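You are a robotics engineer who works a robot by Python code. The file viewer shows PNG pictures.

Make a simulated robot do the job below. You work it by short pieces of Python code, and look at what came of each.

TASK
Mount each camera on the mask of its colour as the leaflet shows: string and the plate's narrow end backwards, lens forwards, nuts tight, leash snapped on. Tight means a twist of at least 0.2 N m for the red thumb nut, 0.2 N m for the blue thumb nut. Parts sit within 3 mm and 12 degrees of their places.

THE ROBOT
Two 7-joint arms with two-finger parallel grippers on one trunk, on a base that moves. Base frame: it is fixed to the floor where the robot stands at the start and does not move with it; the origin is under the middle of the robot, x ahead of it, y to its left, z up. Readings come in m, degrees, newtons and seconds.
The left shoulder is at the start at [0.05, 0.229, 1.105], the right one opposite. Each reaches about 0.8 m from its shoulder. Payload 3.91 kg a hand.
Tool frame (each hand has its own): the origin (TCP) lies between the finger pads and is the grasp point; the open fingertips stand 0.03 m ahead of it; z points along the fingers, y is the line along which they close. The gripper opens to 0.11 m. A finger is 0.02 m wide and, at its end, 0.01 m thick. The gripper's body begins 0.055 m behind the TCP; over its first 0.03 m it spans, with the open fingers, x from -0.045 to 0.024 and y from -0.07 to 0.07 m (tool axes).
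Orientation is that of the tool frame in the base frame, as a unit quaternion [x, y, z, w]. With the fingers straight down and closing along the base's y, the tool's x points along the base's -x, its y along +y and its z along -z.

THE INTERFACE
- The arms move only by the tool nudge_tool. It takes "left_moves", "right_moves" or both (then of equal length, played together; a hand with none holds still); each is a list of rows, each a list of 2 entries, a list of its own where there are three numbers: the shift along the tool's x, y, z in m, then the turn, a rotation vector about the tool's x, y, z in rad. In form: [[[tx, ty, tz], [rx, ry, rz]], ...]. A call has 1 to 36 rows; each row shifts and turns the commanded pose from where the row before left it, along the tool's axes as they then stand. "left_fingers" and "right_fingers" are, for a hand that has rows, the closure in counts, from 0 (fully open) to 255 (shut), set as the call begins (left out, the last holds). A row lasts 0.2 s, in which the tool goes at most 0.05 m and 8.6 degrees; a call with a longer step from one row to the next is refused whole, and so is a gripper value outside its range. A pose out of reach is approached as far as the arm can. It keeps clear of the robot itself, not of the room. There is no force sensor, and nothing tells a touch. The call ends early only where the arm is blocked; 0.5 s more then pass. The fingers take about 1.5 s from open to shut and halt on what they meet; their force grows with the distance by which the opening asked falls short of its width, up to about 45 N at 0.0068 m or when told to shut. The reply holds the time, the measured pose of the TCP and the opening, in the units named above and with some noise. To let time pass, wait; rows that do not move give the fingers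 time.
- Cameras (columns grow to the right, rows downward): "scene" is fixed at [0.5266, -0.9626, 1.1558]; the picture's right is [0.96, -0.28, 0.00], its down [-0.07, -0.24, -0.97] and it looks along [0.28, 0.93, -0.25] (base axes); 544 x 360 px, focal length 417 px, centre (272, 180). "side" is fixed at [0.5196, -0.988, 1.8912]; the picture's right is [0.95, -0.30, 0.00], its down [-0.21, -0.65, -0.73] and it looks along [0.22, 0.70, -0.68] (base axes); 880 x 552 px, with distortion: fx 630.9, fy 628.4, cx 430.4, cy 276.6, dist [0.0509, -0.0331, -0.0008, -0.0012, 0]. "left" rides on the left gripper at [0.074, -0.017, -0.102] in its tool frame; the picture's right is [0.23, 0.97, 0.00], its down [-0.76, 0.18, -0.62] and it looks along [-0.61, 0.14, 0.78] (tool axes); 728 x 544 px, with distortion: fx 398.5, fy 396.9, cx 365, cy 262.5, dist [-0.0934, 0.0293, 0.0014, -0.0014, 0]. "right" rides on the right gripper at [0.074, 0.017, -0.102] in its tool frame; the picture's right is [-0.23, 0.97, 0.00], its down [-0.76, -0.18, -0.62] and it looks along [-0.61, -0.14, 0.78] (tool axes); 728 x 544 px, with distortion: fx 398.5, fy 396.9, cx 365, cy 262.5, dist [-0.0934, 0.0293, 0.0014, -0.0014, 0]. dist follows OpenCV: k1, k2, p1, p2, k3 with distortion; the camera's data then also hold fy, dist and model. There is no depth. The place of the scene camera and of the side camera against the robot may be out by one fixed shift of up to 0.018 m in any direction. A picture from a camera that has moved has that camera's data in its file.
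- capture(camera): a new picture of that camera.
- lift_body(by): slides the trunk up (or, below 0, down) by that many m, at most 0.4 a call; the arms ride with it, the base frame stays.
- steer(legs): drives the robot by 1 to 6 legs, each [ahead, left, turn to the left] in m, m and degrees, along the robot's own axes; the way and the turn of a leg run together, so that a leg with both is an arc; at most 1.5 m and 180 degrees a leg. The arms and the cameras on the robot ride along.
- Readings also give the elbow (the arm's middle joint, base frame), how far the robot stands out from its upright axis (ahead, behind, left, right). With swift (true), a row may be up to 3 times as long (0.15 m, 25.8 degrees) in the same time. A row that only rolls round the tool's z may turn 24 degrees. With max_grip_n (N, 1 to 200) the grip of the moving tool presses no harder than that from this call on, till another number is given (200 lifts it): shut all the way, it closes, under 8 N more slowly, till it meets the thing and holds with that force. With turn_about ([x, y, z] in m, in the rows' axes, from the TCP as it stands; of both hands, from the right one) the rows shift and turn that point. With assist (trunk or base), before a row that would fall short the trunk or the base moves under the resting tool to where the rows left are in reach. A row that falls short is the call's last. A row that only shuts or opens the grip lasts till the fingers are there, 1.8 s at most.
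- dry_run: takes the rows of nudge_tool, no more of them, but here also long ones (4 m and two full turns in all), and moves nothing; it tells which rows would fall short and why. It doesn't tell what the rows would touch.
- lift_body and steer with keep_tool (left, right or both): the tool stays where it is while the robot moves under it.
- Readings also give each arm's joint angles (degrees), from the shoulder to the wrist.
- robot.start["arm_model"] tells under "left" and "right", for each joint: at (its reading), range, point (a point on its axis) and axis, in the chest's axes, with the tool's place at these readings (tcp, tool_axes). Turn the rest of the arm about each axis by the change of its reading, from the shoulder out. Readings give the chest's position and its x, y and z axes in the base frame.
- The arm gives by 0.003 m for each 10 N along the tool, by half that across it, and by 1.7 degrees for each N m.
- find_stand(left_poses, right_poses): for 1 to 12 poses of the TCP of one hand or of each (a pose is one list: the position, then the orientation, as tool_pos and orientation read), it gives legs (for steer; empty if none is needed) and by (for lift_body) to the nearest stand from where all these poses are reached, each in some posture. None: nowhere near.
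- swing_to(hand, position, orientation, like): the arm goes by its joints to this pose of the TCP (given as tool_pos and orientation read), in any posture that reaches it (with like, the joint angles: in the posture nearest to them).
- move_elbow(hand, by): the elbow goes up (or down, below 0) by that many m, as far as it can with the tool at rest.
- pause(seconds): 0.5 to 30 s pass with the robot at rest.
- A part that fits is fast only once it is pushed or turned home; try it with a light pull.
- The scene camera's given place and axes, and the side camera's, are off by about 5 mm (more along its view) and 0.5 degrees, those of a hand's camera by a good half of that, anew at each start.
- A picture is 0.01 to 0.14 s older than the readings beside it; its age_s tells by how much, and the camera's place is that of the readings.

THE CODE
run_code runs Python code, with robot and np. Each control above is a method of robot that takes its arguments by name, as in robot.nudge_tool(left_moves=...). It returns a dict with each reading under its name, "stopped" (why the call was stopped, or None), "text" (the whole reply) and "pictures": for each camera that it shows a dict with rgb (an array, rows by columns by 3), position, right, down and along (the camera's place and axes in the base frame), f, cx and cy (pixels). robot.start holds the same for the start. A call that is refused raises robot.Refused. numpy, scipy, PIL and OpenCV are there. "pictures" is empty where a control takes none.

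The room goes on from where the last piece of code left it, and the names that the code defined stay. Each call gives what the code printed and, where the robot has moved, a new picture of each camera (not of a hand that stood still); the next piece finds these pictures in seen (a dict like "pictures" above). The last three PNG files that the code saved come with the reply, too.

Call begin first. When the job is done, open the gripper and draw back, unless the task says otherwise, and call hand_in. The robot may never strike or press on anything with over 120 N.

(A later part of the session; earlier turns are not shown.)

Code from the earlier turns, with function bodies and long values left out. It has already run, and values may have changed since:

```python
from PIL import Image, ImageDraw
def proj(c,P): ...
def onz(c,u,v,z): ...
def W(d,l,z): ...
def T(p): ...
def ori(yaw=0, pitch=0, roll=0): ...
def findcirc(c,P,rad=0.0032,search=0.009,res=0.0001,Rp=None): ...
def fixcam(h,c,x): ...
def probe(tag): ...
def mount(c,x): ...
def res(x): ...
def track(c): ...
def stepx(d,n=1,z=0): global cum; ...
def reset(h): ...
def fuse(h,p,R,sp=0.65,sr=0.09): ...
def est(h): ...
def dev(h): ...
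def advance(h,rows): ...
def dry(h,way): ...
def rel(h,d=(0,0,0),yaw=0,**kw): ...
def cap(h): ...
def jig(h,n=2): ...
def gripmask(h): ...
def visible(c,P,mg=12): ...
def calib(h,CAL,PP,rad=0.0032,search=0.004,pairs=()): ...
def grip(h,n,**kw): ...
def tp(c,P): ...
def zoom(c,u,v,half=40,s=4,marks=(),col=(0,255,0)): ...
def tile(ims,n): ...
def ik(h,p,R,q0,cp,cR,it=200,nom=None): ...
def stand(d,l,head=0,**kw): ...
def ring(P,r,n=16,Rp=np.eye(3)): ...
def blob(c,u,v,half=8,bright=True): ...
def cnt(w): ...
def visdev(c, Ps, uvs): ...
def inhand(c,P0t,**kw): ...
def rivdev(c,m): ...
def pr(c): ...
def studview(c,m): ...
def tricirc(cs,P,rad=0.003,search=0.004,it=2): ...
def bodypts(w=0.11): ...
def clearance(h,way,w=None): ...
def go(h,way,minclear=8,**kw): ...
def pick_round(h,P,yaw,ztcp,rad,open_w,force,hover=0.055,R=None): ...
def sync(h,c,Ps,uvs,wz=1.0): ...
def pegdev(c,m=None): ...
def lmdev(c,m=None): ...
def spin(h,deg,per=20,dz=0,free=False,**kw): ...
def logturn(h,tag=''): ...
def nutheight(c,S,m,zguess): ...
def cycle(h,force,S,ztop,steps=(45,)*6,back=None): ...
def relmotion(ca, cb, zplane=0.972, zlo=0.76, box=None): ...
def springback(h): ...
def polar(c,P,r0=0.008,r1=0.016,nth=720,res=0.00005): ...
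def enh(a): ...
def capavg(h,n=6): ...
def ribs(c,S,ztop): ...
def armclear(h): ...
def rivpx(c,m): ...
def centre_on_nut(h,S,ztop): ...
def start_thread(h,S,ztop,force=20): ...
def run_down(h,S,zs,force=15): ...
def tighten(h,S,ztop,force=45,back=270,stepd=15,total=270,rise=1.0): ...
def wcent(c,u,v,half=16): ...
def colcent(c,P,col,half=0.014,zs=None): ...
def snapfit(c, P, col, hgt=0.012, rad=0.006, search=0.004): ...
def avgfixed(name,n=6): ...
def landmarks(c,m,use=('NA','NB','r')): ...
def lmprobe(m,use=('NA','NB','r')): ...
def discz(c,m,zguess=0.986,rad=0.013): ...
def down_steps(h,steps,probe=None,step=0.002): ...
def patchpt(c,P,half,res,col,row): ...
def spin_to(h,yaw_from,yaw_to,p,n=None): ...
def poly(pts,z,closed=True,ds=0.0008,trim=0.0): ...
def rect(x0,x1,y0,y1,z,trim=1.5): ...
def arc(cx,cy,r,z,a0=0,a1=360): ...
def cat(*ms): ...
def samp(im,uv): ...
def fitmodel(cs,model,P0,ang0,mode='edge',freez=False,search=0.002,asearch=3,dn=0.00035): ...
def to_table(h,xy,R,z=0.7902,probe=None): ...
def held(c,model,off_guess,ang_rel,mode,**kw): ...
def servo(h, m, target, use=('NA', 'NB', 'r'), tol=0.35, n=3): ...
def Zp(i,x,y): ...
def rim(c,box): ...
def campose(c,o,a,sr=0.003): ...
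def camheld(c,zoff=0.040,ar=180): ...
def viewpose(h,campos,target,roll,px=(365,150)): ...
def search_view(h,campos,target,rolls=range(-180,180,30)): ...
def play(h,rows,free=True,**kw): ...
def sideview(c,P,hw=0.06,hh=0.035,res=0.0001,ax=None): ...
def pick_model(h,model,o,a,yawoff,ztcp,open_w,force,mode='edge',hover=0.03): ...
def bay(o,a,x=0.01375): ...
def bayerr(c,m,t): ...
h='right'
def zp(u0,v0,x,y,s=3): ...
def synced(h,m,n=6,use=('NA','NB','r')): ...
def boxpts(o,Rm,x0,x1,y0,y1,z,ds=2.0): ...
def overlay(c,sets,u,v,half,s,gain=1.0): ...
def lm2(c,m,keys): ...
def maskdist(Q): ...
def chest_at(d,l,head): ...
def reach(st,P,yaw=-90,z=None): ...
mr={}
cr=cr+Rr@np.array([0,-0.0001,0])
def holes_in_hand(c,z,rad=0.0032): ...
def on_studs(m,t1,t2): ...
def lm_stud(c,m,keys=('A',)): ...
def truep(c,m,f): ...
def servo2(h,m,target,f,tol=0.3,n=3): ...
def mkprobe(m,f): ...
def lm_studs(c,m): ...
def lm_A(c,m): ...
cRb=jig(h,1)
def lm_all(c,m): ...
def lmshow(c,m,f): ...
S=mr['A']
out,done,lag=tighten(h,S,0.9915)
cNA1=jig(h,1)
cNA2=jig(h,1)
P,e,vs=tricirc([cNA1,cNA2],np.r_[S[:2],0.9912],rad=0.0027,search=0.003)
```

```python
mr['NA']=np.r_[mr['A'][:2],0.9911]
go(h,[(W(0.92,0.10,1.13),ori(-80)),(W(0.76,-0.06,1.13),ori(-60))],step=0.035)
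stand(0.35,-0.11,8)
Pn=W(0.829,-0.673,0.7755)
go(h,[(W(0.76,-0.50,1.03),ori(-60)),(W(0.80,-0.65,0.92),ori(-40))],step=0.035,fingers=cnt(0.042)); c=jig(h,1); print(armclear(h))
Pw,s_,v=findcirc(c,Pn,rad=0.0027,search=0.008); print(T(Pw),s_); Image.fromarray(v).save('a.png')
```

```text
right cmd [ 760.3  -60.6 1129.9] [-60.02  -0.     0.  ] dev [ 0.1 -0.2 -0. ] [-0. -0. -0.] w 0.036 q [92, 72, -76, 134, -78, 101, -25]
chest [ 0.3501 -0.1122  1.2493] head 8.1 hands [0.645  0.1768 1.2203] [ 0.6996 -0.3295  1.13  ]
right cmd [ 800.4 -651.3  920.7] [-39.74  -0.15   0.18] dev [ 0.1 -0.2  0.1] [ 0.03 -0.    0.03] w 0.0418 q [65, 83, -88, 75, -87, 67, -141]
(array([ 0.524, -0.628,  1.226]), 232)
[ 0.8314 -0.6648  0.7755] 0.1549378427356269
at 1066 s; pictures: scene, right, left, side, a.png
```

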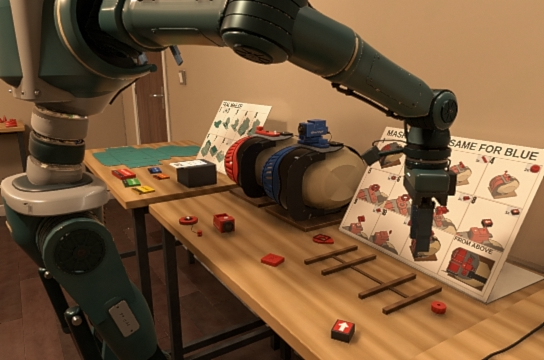

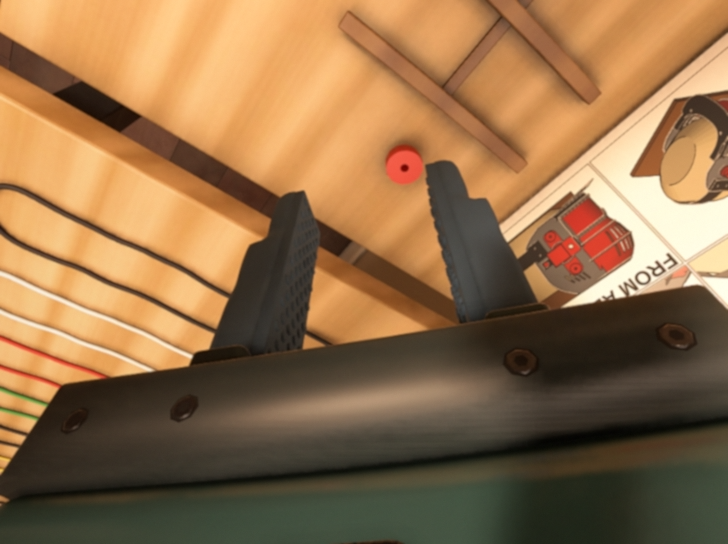

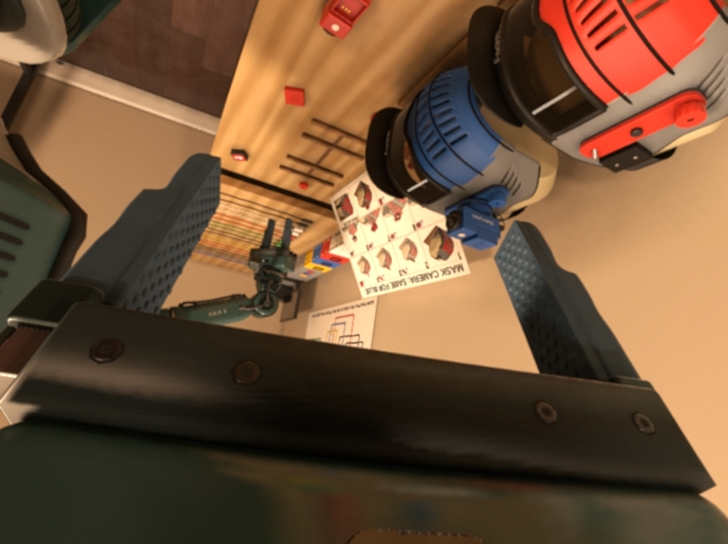

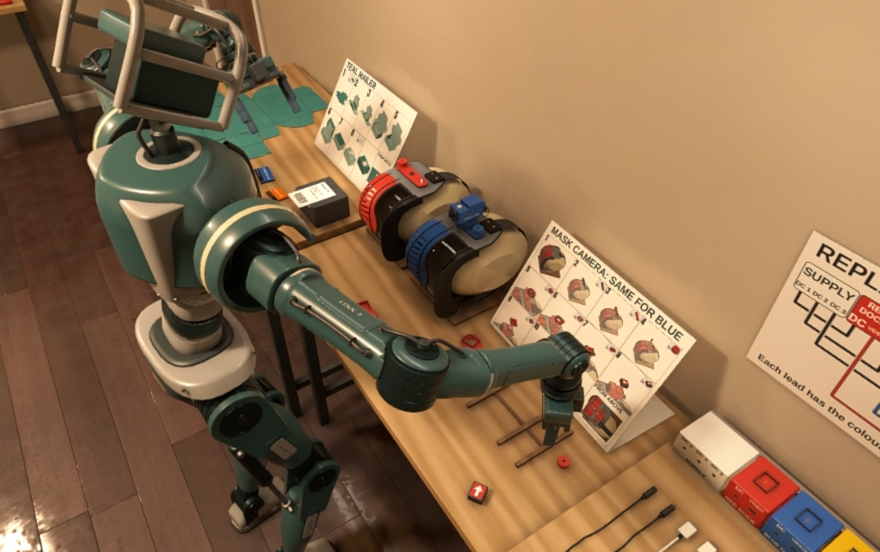

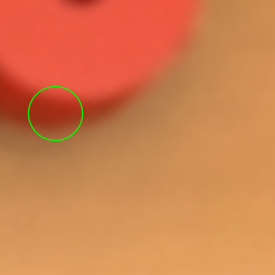

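```python
Pn=onz(c,404,168,0.7755); print(T(Pn))
tn=pick_round(h,Pn,-85,0.793,0.0027,0.040,25)
```

```text
[ 0.8451 -0.6677  0.7755]
right cmd [ 845.1 -666.9  828. ] [-85.03   0.16   0.02] dev [-0.1  1.  -0. ] [-0.09 -0.02 -0.02] w 0.0398 q [61, 65, -96, 46, -75, 58, -109]
seen [ 0.8442 -0.6674  0.7755] map [ 0.8451 -0.6677  0.7755]
right cmd [ 843.8 -667.4  794. ] [-85.04  -0.01  -0.06] dev [-1.7  0.1 -0.2] [ 0.02  0.26 -0.17] w 0.0398 q [56, 58, -94, 35, -71, 57, -115]
seen-tcp [  0.5   0.7 -18.5]
w 0.0239
right cmd [ 844.4 -666.9  829.2] [-85.06  -0.03  -0.08] dev [ 1.2  0.2 -0.6] [-0.08  0.16 -0.15] w 0.0239 q [60, 64, -95, 45, -75, 59, -110]
in hand [-0.075  0.05  17.5  ]
at 1074 s; pictures: scene, right, side, a.png
```

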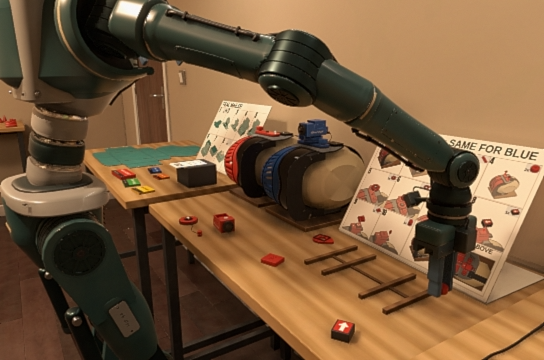

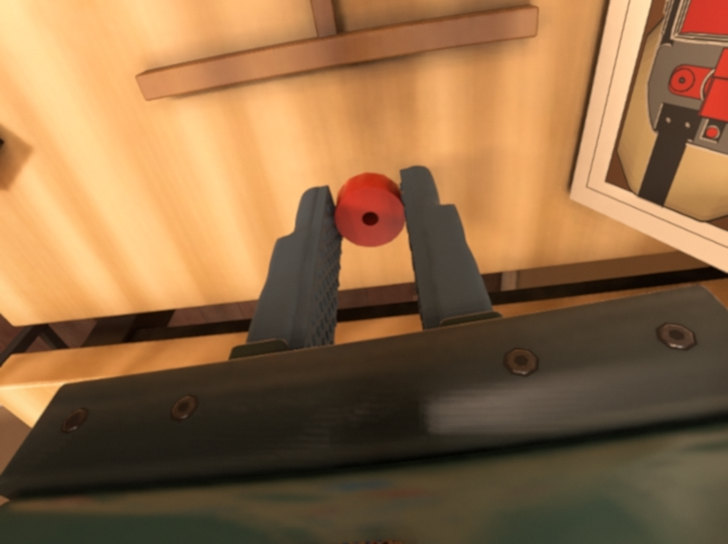

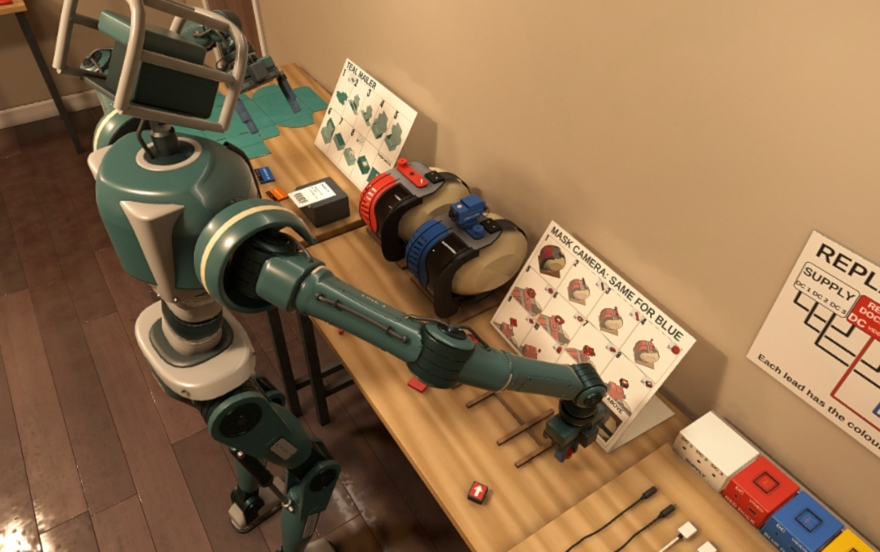

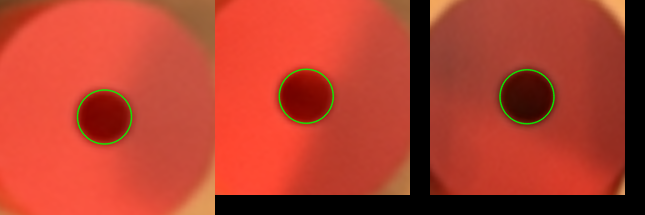

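```python
go(h,[(W(0.79,-0.60,0.95),ori(-80)),(W(0.71,-0.33,1.14),ori(-70))],step=0.035)
stand(0.352,-0.005,32)
S=mr['B']; R=ori(10); p=S-R@tn
go(h,[(W(0.85,0.03,1.13),ori(-20)),(np.r_[p[:2],1.09],R),(np.r_[p[:2],1.06],R)],step=0.03); c=jig(h,1); print(armclear(h))
Ps,uv=lm_all(c,mr); print(len(Ps)); lmshow(c,mr,lm_all).save('a.png')
```

```text
right cmd [ 708.2 -328.6 1138.5] [-69.88   0.09   0.05] dev [-0.2  0.2 -0.2] [-0.01 -0.01  0.01] w 0.0239 q [94, 70, -76, 132, -78, 102, -40]
chest [ 0.3522 -0.0052  1.2531] head 32.0 hands [0.5046 0.3796 1.2199] [ 0.7663 -0.0554  1.1384]
right cmd [ 966.2   61.  1060.4] [ 9.85 -0.39  0.08] dev [-0.  -0.2  0.1] [ 0.    0.06 -0.02] w 0.0239 q [85, 41, -82, 75, -94, 93, -124]
(array([ 0.823, -0.202,  1.235]), 141)
2
at 1086 s; pictures: scene, right, left, side, a.png
```

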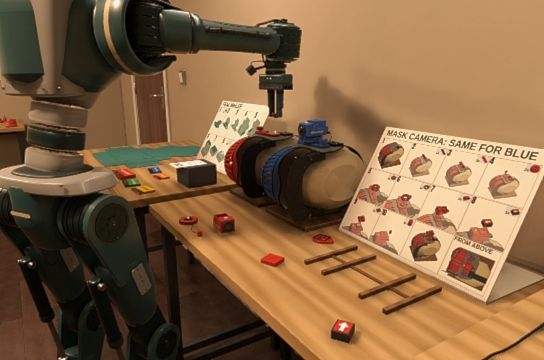

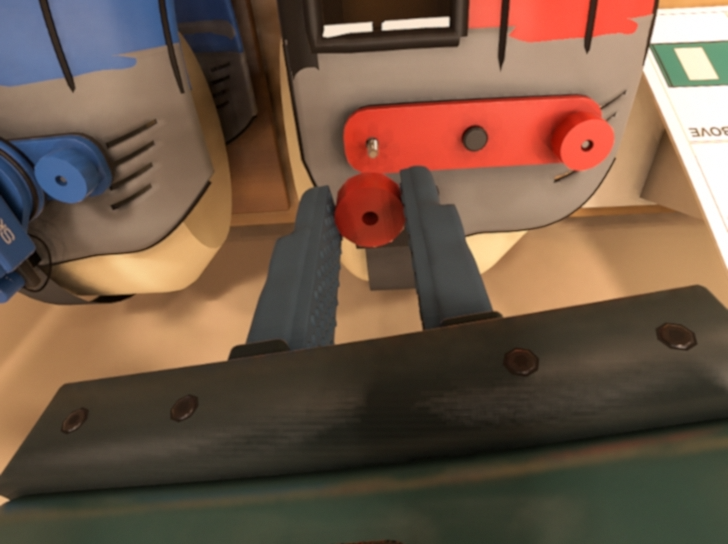

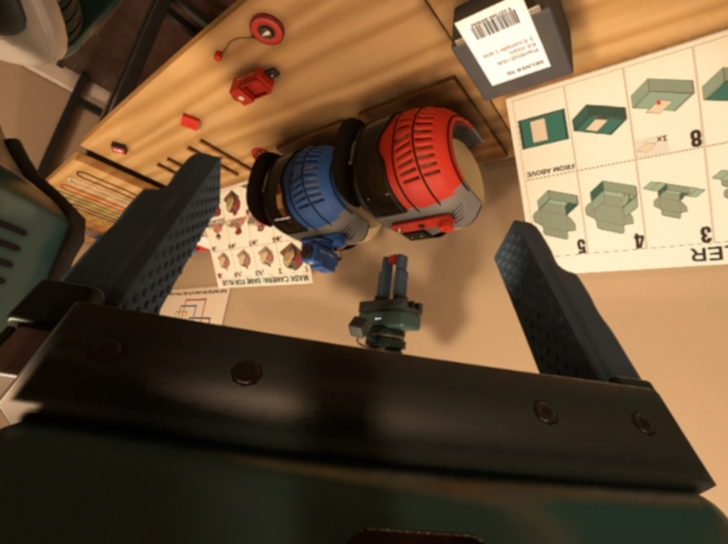

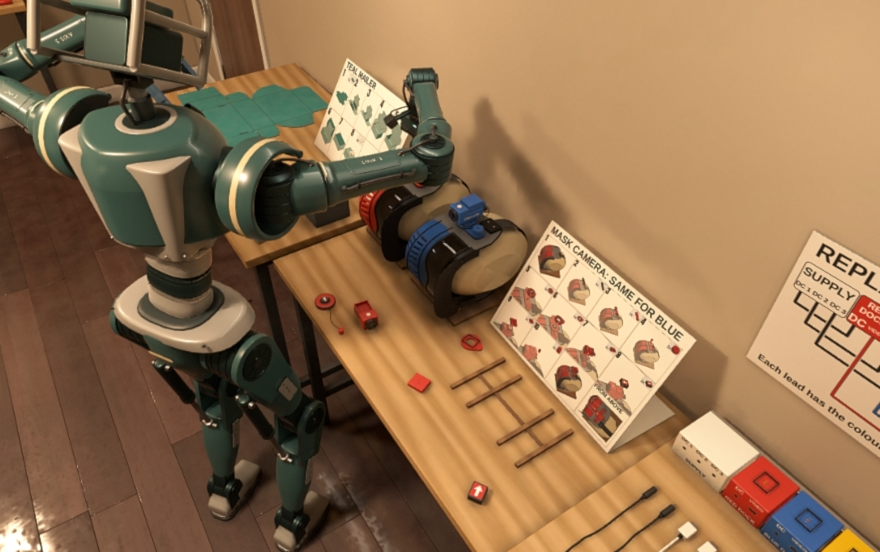

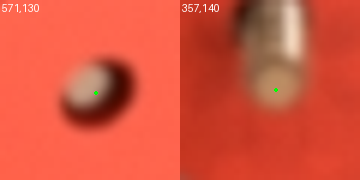

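```python
sync(h,c,Ps,uv); c_=c
Ps_,uv_=lm_all(cRb,mr); x,res=visdev(cRb,Ps_,uv_); cRb2=dict(cRb); cRb2['position']=cRb['position']+x; print(1000*T(x),len(Ps_))
PEG,e,vs=tricirc([c,cRb2],np.r_[cr[:2],0.981],rad=0.0052,search=0.003); print(1000*T(PEG-cr),e); tile(vs,2).save('b.png')
def lm_B(c,m):
    Ps=[];uv=[]
    for P,rad in((PEG,0.0052),(m['NA'],0.0027)):
        Pw,s_,v=findcirc(c,P,rad=rad,search=0.003); Ps.append(P); uv.append(proj(c,Pw)[0])
    return Ps,uv
tn,v=inhand(c,tn,rad=0.0027,search=0.002); print(1000*tn); p=S-R@tn; print('want',1000*T(p-(mr['A']+mr['B'])/2))
go(h,(np.r_[p[:2],1.026],R),step=0.008,check=False); c=jig(h,1)
c=servo2(h,mr,np.r_[p[:2],1.0235],lm_B,n=3,tol=0.4)
pra=mkprobe(mr,lm_B)
c=down_steps(h,[1.5,1.5,2],pra)
```

```text
sync [-0.27 -0.36  0.27] res px [ 0.2  0.6 -0.2 -0.6]
[ 0.0791 -1.1781 -1.0785] 2
[-0.6307  0.0552 -8.2348] [1.6, 1.6]
[ 0.05   0.025 17.5  ]
want [  0.4599 -48.5142  17.5   ]
right cmd [ 966.4   61.8 1026.1] [10.04  0.11  0.05] dev [ 1.  -0.6  0.7] [ 0.26 -0.37  0.14] w 0.0239 q [82, 41, -83, 75, -96, 90, -125]
servo err [-2.54 -2.14  0.91] 2 2.5
servo err [ 0.83 -0.41  0.18] 2 2.2
servo err [-1.43 -0.13  0.39] 2 2.2
z 1025.3 dev [ 0.3 -0.2 -0.7] rot [ 0.17 -0.13  0.09] w 0.0239 ([-0.4, -48.2, 1021.4], 2, 2.3)
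z 1023.8 dev [-0.2  0.9 -0.3] rot [ 0.17 -0.13  0.09] w 0.0239 ([-0.2, -48.3, 1020.5], 2, 2.4)
z 1021.8 dev [0.1 0.9 0.9] rot [ 0.17 -0.13  0.09] w 0.0239 ([-0.1, -48.5, 1019.2], 2, 2.5)
at 1092 s; pictures: scene, right, side, b.png
```

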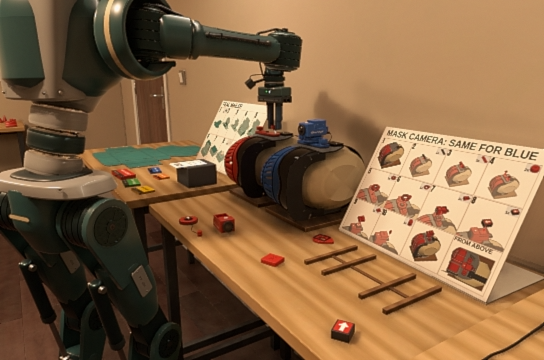

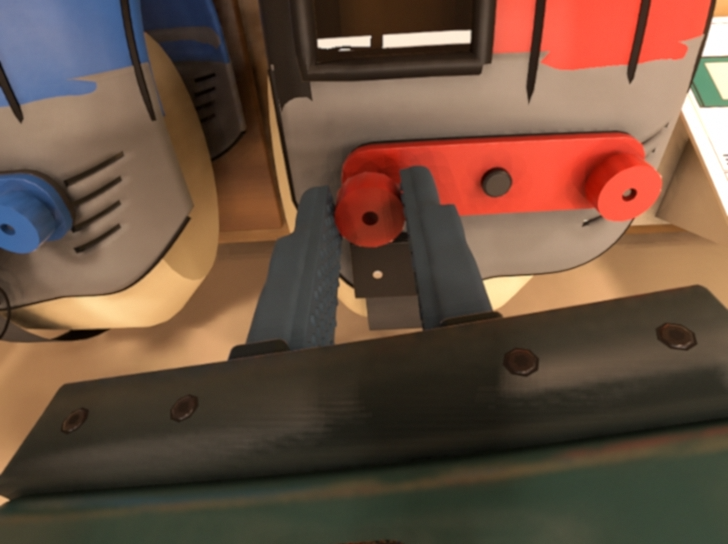

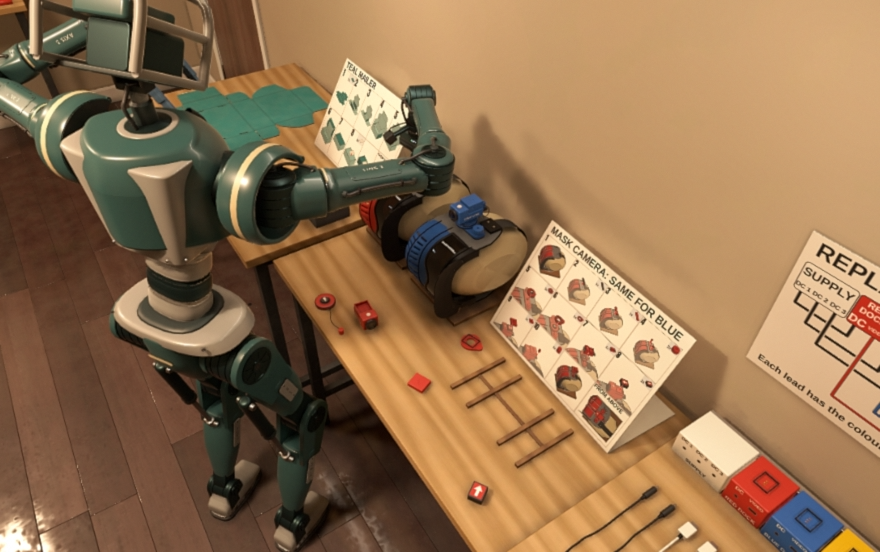

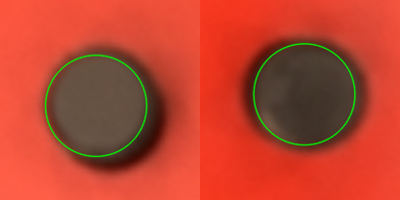

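```python
rel(h,(0,0,2.5),quiet=True,free=False); c=cap(h)
def lm_B(c,m):
    P=m['r2']; u=proj(c,P)[0]; b=blob(c,*u,half=10); b=blob(c,*b,half=9)
    Pw,s_,v=findcirc(c,m['NA'],rad=0.012,search=0.004)
    return [P,m['NA']],[b,proj(c,Pw)[0]]
Ps,uv=lm_B(c,mr); print('tp',1000*T(c['tp']-cr*[1,1,0]),'est',1000*T(est(h)[0]-cr*[1,1,0]))
for P,u in zip(Ps,uv): print(1000*T(onz(c,*u,P[2])-P))
print(mkprobe(mr,lm_B)(c)); lmshow(c,mr,lm_B).save('a.png')
```

```text
tp [  -3.6624  -50.9621 1022.9123] est [  -2.6681  -51.336  1024.2893]
[0.412  0.7888 0.    ]
[0.1   0.775 0.   ]
([-3.8, -51.7, 1022.8], 2, 0.3)
at 1092 s; pictures: scene, side, a.png
```

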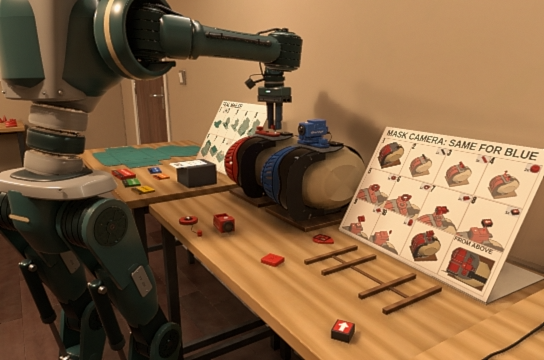

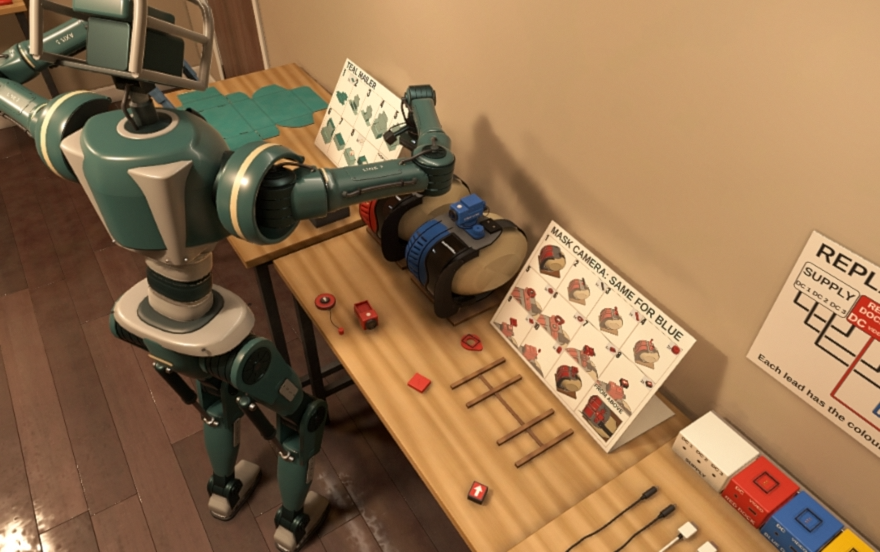

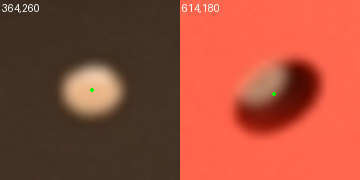

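```python
rel(h,(0,0,1.5),quiet=True,free=False)
c=servo2(h,mr,np.r_[p[:2],1.024],lm_B,n=4,tol=0.4)
pra=mkprobe(mr,lm_B)
c=down_steps(h,[1.5,1.5,2,2,2,1.5,1.5],pra)
```

```text
servo err [ 4.13  3.24 -1.21] 2 0.7
servo err [-0.39  0.26 -0.69] 2 0.4
servo err [-0.51  0.26  0.07] 2 0.6
servo err [ 0.28 -0.26  0.25] 2 0.4
z 1023.1 dev [-0.7 -0.5  0.1] rot [ 0.17 -0.13  0.09] w 0.0239 ([0.1, -48.2, 1022.7], 2, 0.5)
z 1021.6 dev [-0.4  0.2 -0.6] rot [ 0.17 -0.13  0.09] w 0.0239 ([0.1, -48.3, 1021.1], 2, 0.6)
z 1019.6 dev [ 0.4 -0.6 -1.5] rot [ 0.17 -0.13  0.09] w 0.0239 ([0.1, -48.3, 1018.7], 2, 0.5)
z 1017.6 dev [-0.2 -0.8 -0.1] rot [ 0.17 -0.13  0.09] w 0.0239 ([0.3, -48.2, 1017.5], 2, 0.6)
z 1015.6 dev [-0.4 -1.  -0.4] rot [ 0.17 -0.13  0.09] w 0.0239 ([0.3, -48.3, 1015.0], 2, 0.2)
z 1014.1 dev [-0.1  0.2 -0. ] rot [ 0.17 -0.13  0.09] w 0.0239 ([0.1, -48.3, 1013.6], 2, 0.4)
z 1012.6 dev [-0.5 -0.1 -0.2] rot [-0.05 -0.01  0.2 ] w 0.0239 ([0.1, -48.4, 1012.5], 2, 0.7)
at 1098 s; pictures: scene, right, side
```

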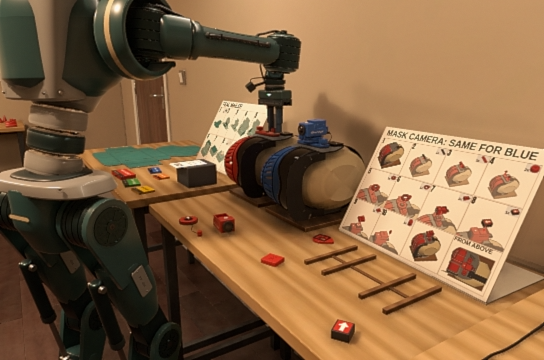

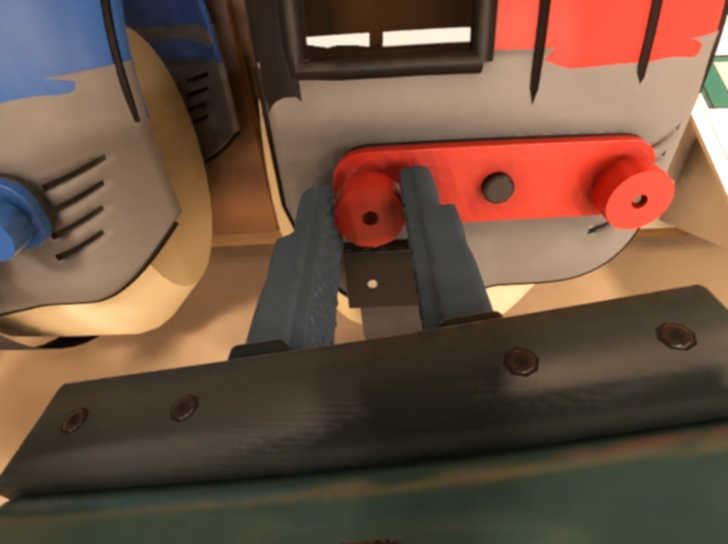

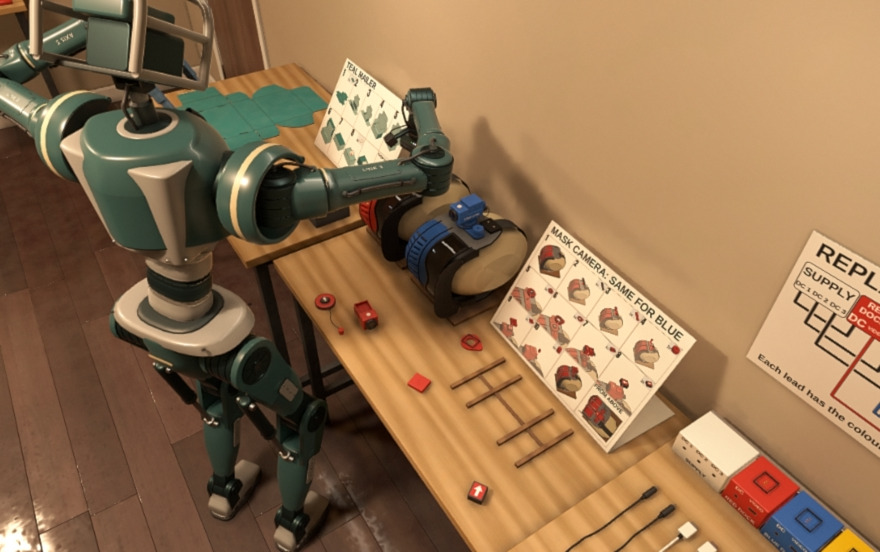

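```python
c=down_steps(h,[1,1],pra)
rel(h,(0,0,1.6),free=False,quiet=True); print(grip(h,cnt(0.034)))
c=start_thread(h,S,0.9945)
```

```text
z 1011.6 dev [-0.5 -0.1  0.8] rot [-0.05 -0.01  0.2 ] w 0.0239 ([0.1, -48.4, 1012.5], 2, 0.7)
z 1010.6 dev [-0.6 -0.1  1.8] rot [-0.05 -0.01  0.2 ] w 0.0239 ([0.1, -48.4, 1012.5], 2, 0.7)
0.034
nut-tcp [  0.2  -1.2 -17.7]
0.0241
push yaw 10 q7 -125 z 1012.0 dev [0.6 0.9 2.2] lag 0.20 0.15 tilt [ 0.04 -0.03] w 0.0241
 yaw -80 q7 -35 z 1011.5 dev [-0.4  0.6  1.7] lag 0.23 0.12 tilt [-0.02  0.14] w 0.0241
 yaw -170 q7 55 z 1011.0 dev [-1.3  0.6  1.2] lag -0.03 -0.27 tilt [ 0.07 -0.04] w 0.0241
 yaw 100 q7 144 z 1011.7 dev [0.  0.4 1.9] lag 0.07 -0.18 tilt [-0.35 -0.06] w 0.0241
pull yaw 100 q7 145 z 1011.7 dev [ 0.   0.4 -2.7] lag -0.03 -0.23 tilt [-0.34 -0.04] w 0.0241
moved under pull [ 0.02 -0.02  0.02]
at 1109 s; pictures: scene, right, side
```

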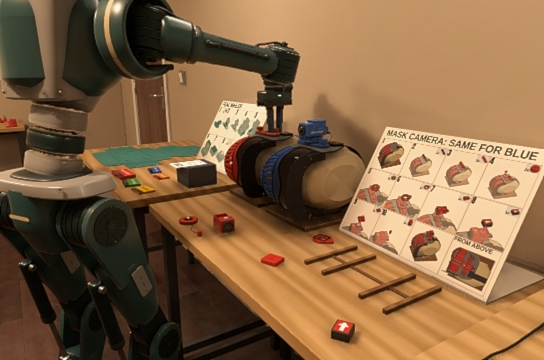

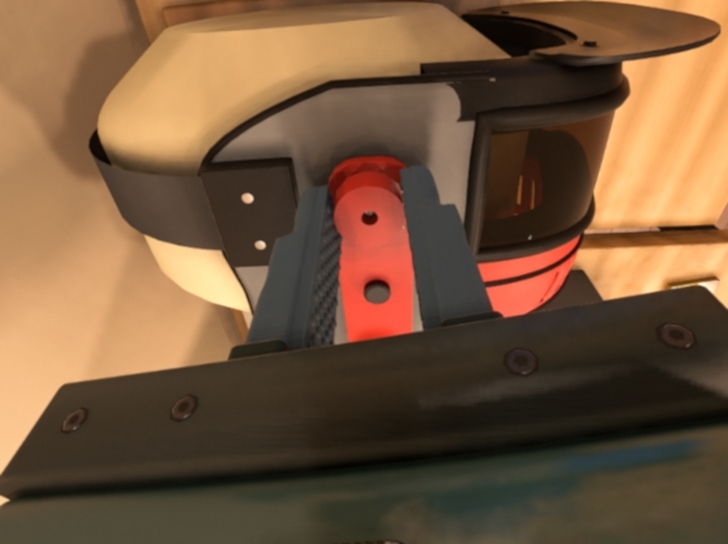

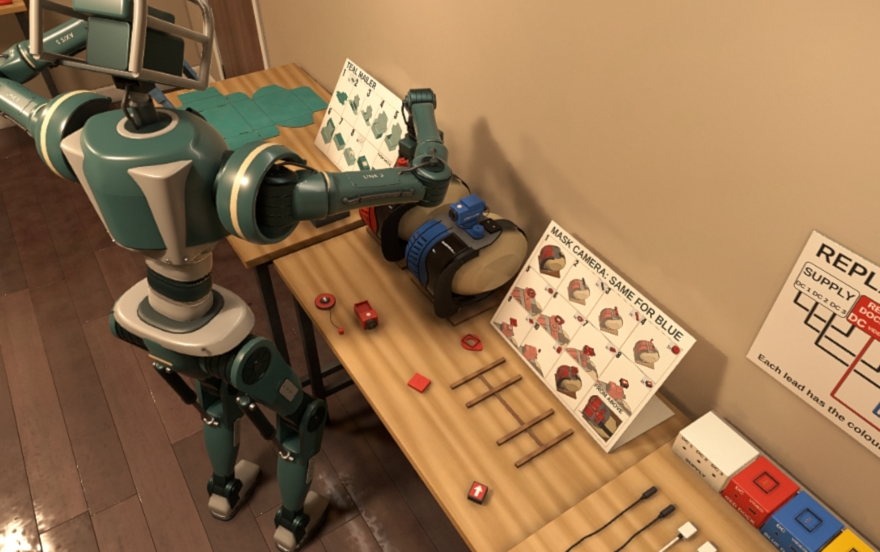

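```python
print(armclear(h))
out=run_down(h,S,[0.9939,0.9933,0.9927,0.9921]); print(armclear(h))
out,done,lag=tighten(h,S,0.9915); print(done,lag)
```

```text
(array([ 0.819, -0.199,  1.184]), 94)
nut-tcp [ -0.    1.  -17.9]
 yaw -125 q7 10 z 1011.5 dev [-0.3 -0.1  0.1] lag -0.21 -0.24 tilt [-0.08  0.13] w 0.0238
 yaw 100 q7 144 z 1010.9 dev [ 0.2  0.2 -0.5] lag -0.03 -0.13 tilt [-0.54 -0.15] w 0.0237
nut-tcp [  0.2  -1.  -18.1]
 yaw -125 q7 10 z 1009.7 dev [-0.2  0.5 -1.1] lag -0.05 0.02 tilt [-0.13  0.04] w 0.0242
 yaw 100 q7 144 z 1009.2 dev [-0.7  0.3 -1.6] lag -0.03 -0.34 tilt [-0.21 -0.16] w 0.0242
nut-tcp [ -0.1   0.5 -18.1]
 yaw -125 q7 10 z 1010.5 dev [-0.7 -1.   0.3] lag -0.21 -0.33 tilt [-0.2  -0.04] w 0.0243
 yaw 100 q7 144 z 1010.1 dev [-0.9  1.5 -0.1] lag -0.03 -0.07 tilt [-0.25  0.08] w 0.0243
nut-tcp [ -0.6   0.  -18.1]
 yaw -125 q7 10 z 1008.6 dev [ 0.4  0.2 -1. ] lag -0.05 -0.18 tilt [ 0.09 -0.26] w 0.0241
 yaw 100 q7 144 z 1009.2 dev [-0.5 -0.1 -0.4] lag -0.03 -0.04 tilt [-0.3  -0.03] w 0.0241
(array([ 0.818, -0.2  ,  1.182]), 92)
nut-tcp [ -0.1   0.2 -18.1]
open yaw 10 q7 -125 z 1009.7 dev [ 0.3 -0.5  0.7] lag -0.03 -0.01 tilt [-0.07  0.07] w 0.034
turned, wind-up, width: [(15, -0.02, 23.7), (30, -0.2, 23.7), (45, 0.12, 23.7), (60, 0.07, 23.7), (75, -0.0, 23.7), (90, 0.24, 23.7), (105, 0.33, 23.7), (120, 0.4, 23.7), (135, 0.11, 23.7), (150, 0.33, 23.7), (165, 0.39, 23.7), (180, 0.2, 23.7), (195, 0.49, 23.7), (210, 0.3, 23.7), (225, 0.58, 23.7), (240, 0.61, 23.7), (255, 0.61, 23.7), (270, 0.61, 23.8)]
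270 0.6056674399870067
at 1162 s; pictures: scene, side
```

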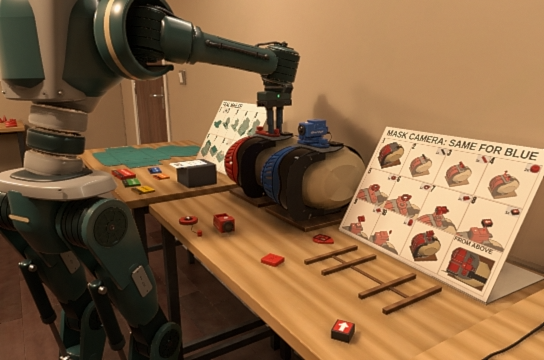

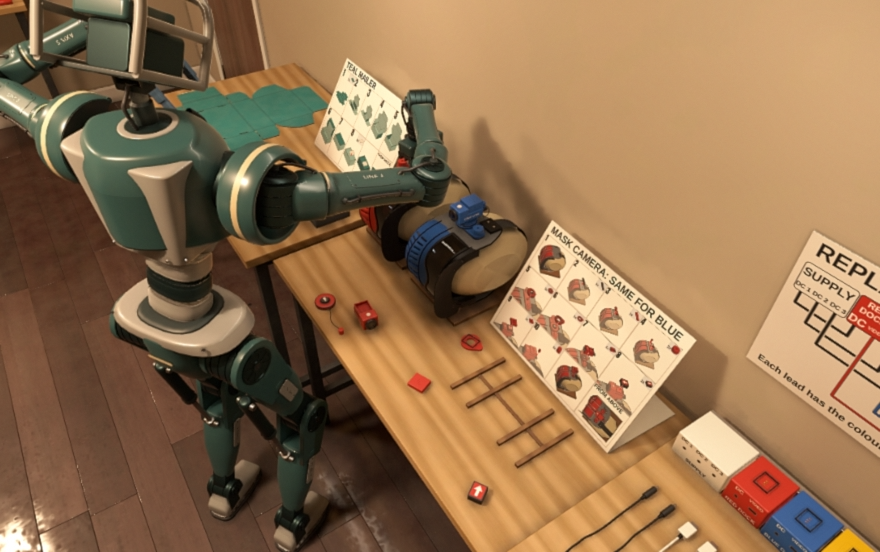

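```python
out,done,lag=tighten(h,S,0.9912,back=105,stepd=6,total=90,rise=1.0); print(done,lag)
```

```text
nut-tcp [  0.    0.1 -17.8]
open yaw -155 q7 40 z 1008.4 dev [-0.2 -0.1 -0.3] lag 0.04 -0.11 tilt [0.12 0.04] w 0.0337
turned, wind-up, width: [(6, 1.18, 23.3)]
6 1.1848833528692935
at 1166 s; pictures: scene, right, side
```

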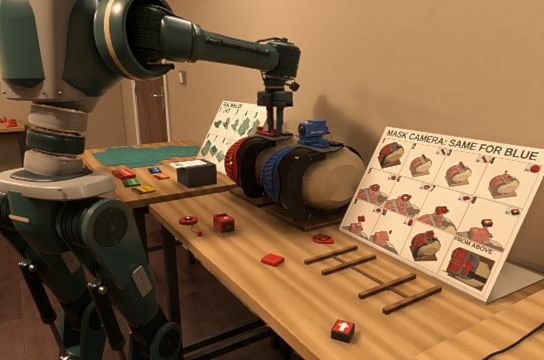

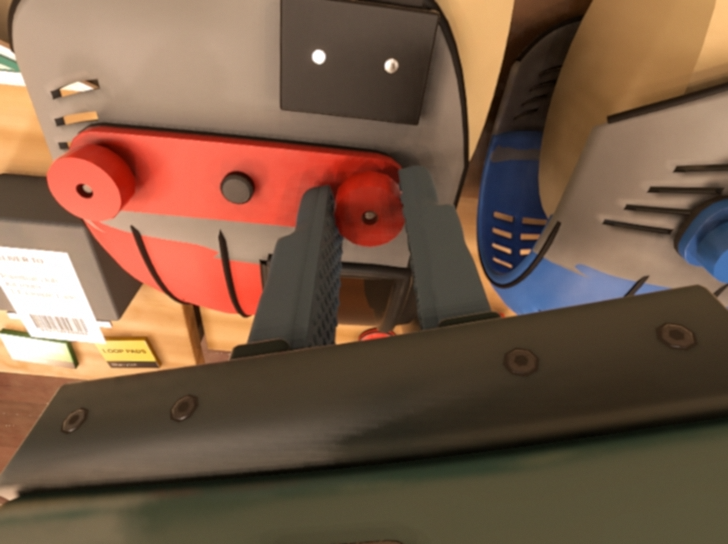

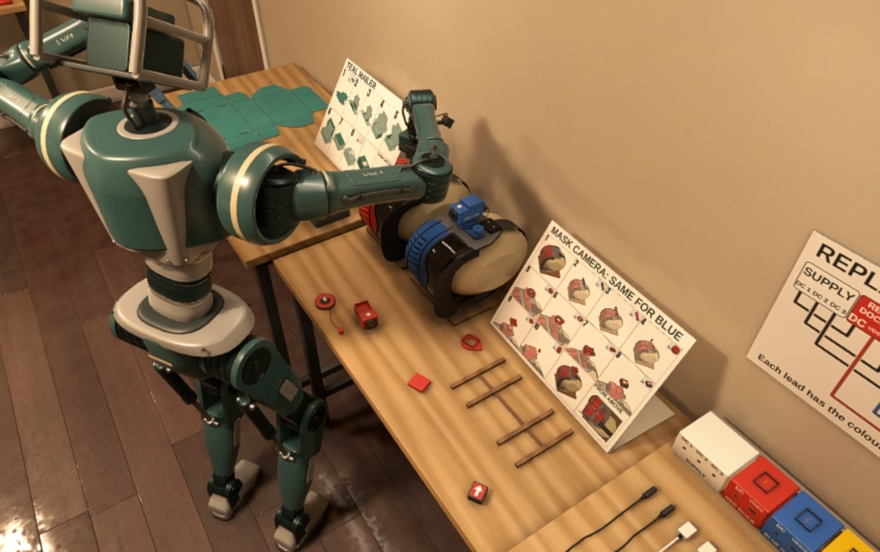

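```python
spin(h,3,3); logturn(h); spin(h,-1.2,3); print(grip(h,cnt(0.036))); c=logturn(h,'open')
rel(h,(0,0,26),step=0.006,quiet=True,free=False); reset(h)
mr['NB']=np.r_[mr['B'][:2],0.9911]
go(h,[(np.r_[mr['A'][:2],1.036],ori(-150))],step=0.02); c=jig(h,1)
Pw,s_,v=findcirc(c,mr['NA'],rad=0.0027,search=0.003); print(1000*T(Pw-c['tp']))
go(h,(np.r_[Pw[:2],1.0087],ori(-150)),step=0.006,check=False)
out,done,lag=tighten(h,mr['A'],0.9912,back=1,stepd=5,total=25,rise=1.0); print(done,lag)
```

```text
yaw -164 q7 48 z 1008.7 dev [ 0.  -0.5 -0. ] lag 1.06 1.09 tilt [ 0.16 -0.11] w 0.0235
0.0355
open yaw -163 q7 48 z 1008.7 dev [ 0.1 -0.6 -0. ] lag -0.14 -0.08 tilt [ 0.16 -0.1 ] w 0.0355
right cmd [ 964.4  159.3 1035.9] [-149.98    0.08    0.2 ] dev [-0.7  0.3 -0. ] [-0.12 -0.02  0.01] w 0.0355 q [82, 22, -78, 55, -101, 94, 34]
[  0.9767  -0.5318 -44.0286]
right cmd [ 965.7  158.6 1008.6] [-149.99    0.02   -0.01] dev [ 0.9 -0.1 -0.6] [-0.01  0.09  0.02] w 0.0355 q [80, 22, -79, 54, -102, 91, 33]
nut-tcp [ -0.9  -0.2 -17.4]
open yaw -149 q7 33 z 1008.1 dev [ 0.1  0.4 -0.6] lag 0.00 -0.15 tilt [ 0.1  -0.12] w 0.0345
turned, wind-up, width: [(5, 0.99, 22.4), (10, 1.47, 22.7)]
10 1.4656564466434847
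at 1177 s; pictures: scene, right, side
```

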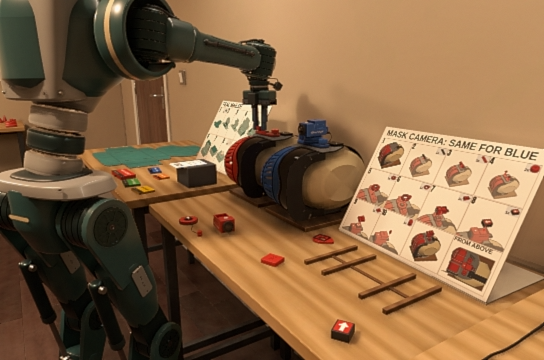

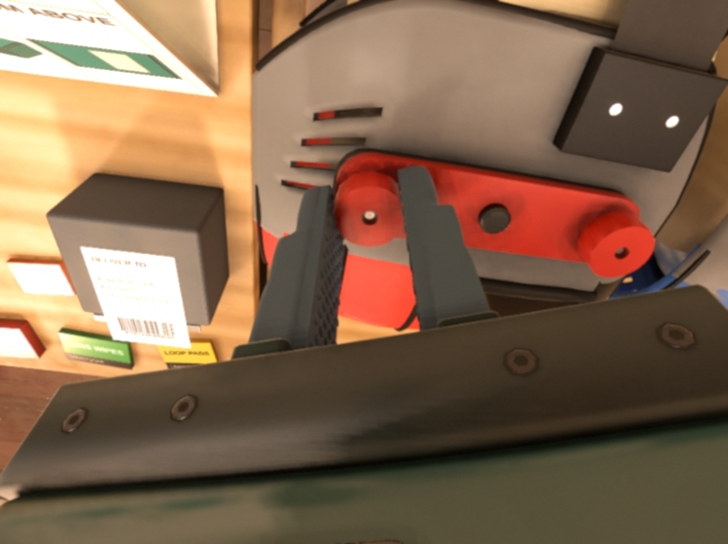

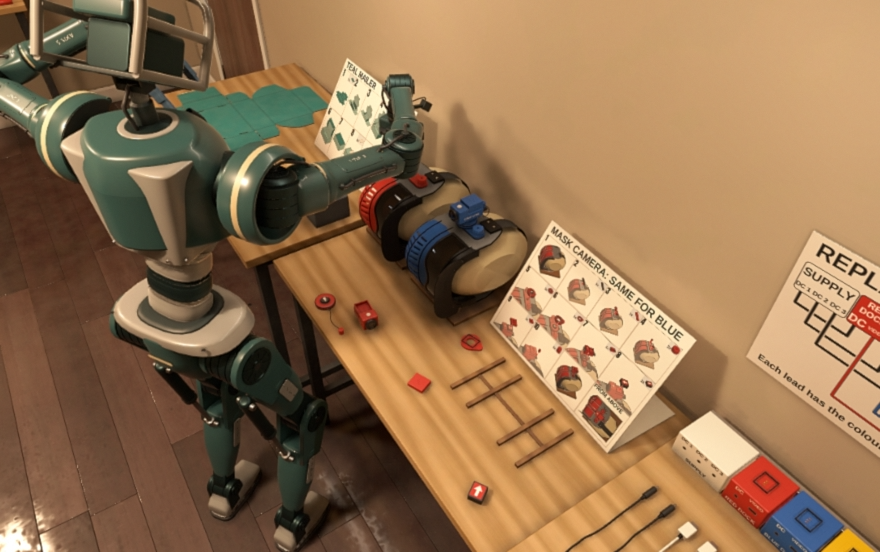

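```python
spin(h,-1.5,3); print(grip(h,cnt(0.036))); c=logturn(h,'open')
rel(h,(0,0,26),step=0.006,quiet=True,free=False); reset(h)
go(h,(W(0.975,0.11,1.075),ori(-180)),step=0.02); c1_=jig(h,1); Ps,uv=rivpx(c1_,mr); sync(h,c1_,Ps,uv)
go(h,(W(0.975,0.115,1.075),ori(-90)),step=0.02,fingers=cnt(0.07)); c2_=jig(h,1); Ps,uv=rivpx(c2_,mr); print(len(Ps)); sync(h,c2_,Ps,uv)
for k in('NA','NB'):
    P,e,vs=tricirc([c1_,c2_],mr[k],rad=0.0027,search=0.002); print(k,1000*T(P-mr[k]),e)
go(h,[(W(0.90,0.10,1.10),ori(-90)),(W(0.73,0.03,1.05),ori(-90)),(W(0.66,-0.02,0.87),ori(-90))],step=0.035); cD1=jig(h,1); print(armclear(h))
```

```text
0.0357
open yaw -157 q7 41 z 1009.3 dev [ 0.2 -0.5  0.6] lag -0.06 -0.18 tilt [-0.04 -0.12] w 0.0357
right cmd [ 974.5  109.6 1075.6] [-179.96    0.11   -0.23] dev [-0.3 -0.3  0.5] [0.14 0.07 0.02] w 0.0357 q [84, 31, -75, 64, -100, 98, 63]
sync [ 0.63 -0.3   0.11] res px [-0.3  0.2  0.3 -0.2]
right cmd [ 975.1  115.3 1075.3] [-89.91   0.19  -0.09] dev [0.1 0.4 0.5] [-0.04  0.02  0.02] w 0.07 q [86, 30, -78, 62, -98, 98, -27]
2
sync [-0.53 -0.05  0.03] res px [-0.1 -0.1  0.1  0.1]
NA [ 0.0281 -0.5492 -0.847 ] [0.4, 0.4]
NB [ 0.291   0.2589 -0.5995] [0.0, 0.0]
right cmd [659.9 -21.6 869.4] [-90.04   0.21  -0.1 ] dev [-0.  -0.2 -0.1] [-0.02  0.01 -0.  ] w 0.07 q [54, 54, -97, 133, -131, 80, 26]
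(array([ 0.777, -0.288,  1.126]), 132)
at 1190 s; pictures: scene, right, side
```

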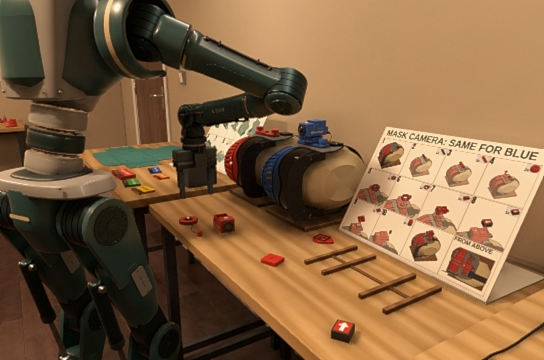

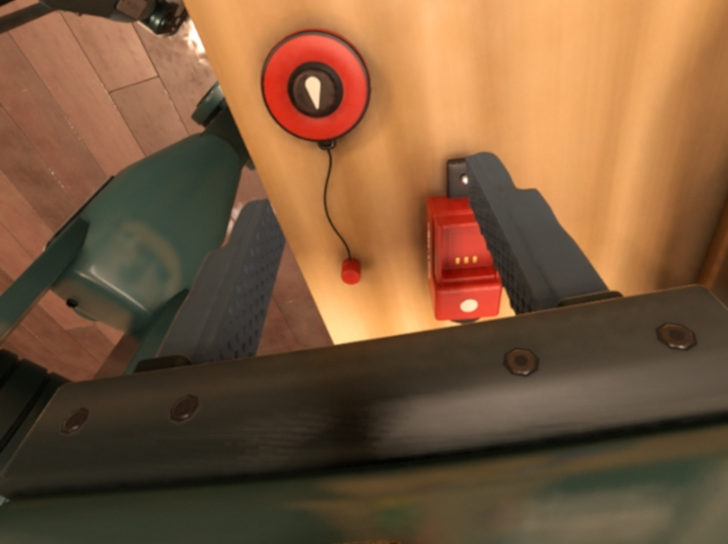

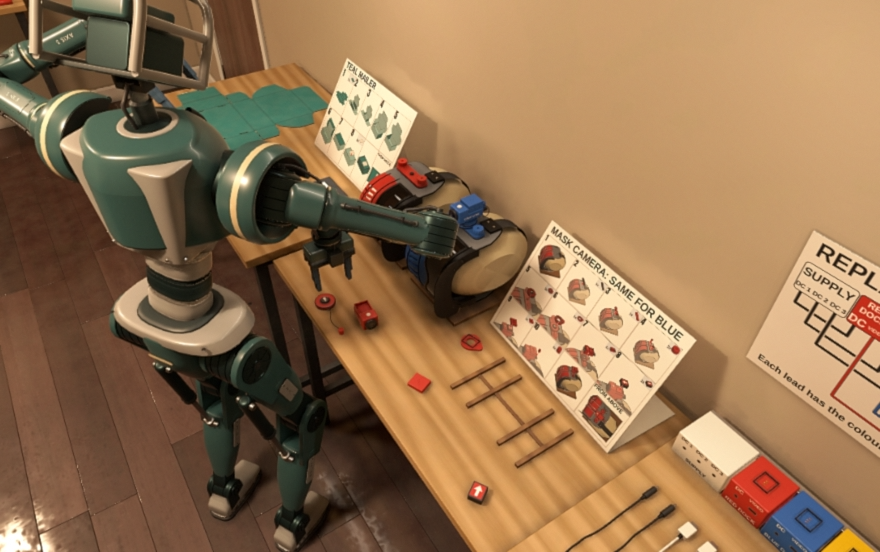

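```python
c=cD1
D,s_,v1=findcirc(c,onz(c,315,88,0.770),rad=0.013,search=0.004); E=onz(c,327,146,0.765); v=T(E-D); ea=np.degrees(np.arctan2(v[1],v[0])); print(T(D),ea,np.hypot(v[0],v[1]))
Sn,v2=snapfit(c,onz(c,351,275,0.773),'red',hgt=0.013,rad=0.00625); print(T(Sn))
way=[(np.r_[Sn[:2],0.825],ori(-88))]; print(dry(h,way+[(np.r_[Sn[:2],0.795],ori(-88))]))
go(h,way,step=0.02,fingers=cnt(0.026)); c=jig(h,1)
Sn,s_,v3=findcirc(c,Sn,rad=0.006,search=0.004); print(T(Sn),1000*T(Sn-c['tp']))
tile([Image.fromarray(v1),v2,Image.fromarray(v3)],3).save('a.png')
```

```text
[0.6398 0.0061 0.77  ] -96.28327983990553 0.03069122442041895
[ 0.6277 -0.1099  0.773 ]
every row is in reach
right cmd [ 628.7 -110.2  825.5] [-88.    -0.08   0.11] dev [ 1.6 -0.4  0.8] [ 0.13 -0.16 -0.  ] w 0.0259 q [43, 67, -105, 136, -149, 68, 24]
[ 0.6275 -0.1102  0.773 ] [ -1.9471   0.011  -52.8108]
at 1193 s; pictures: scene, right, side, a.png
```

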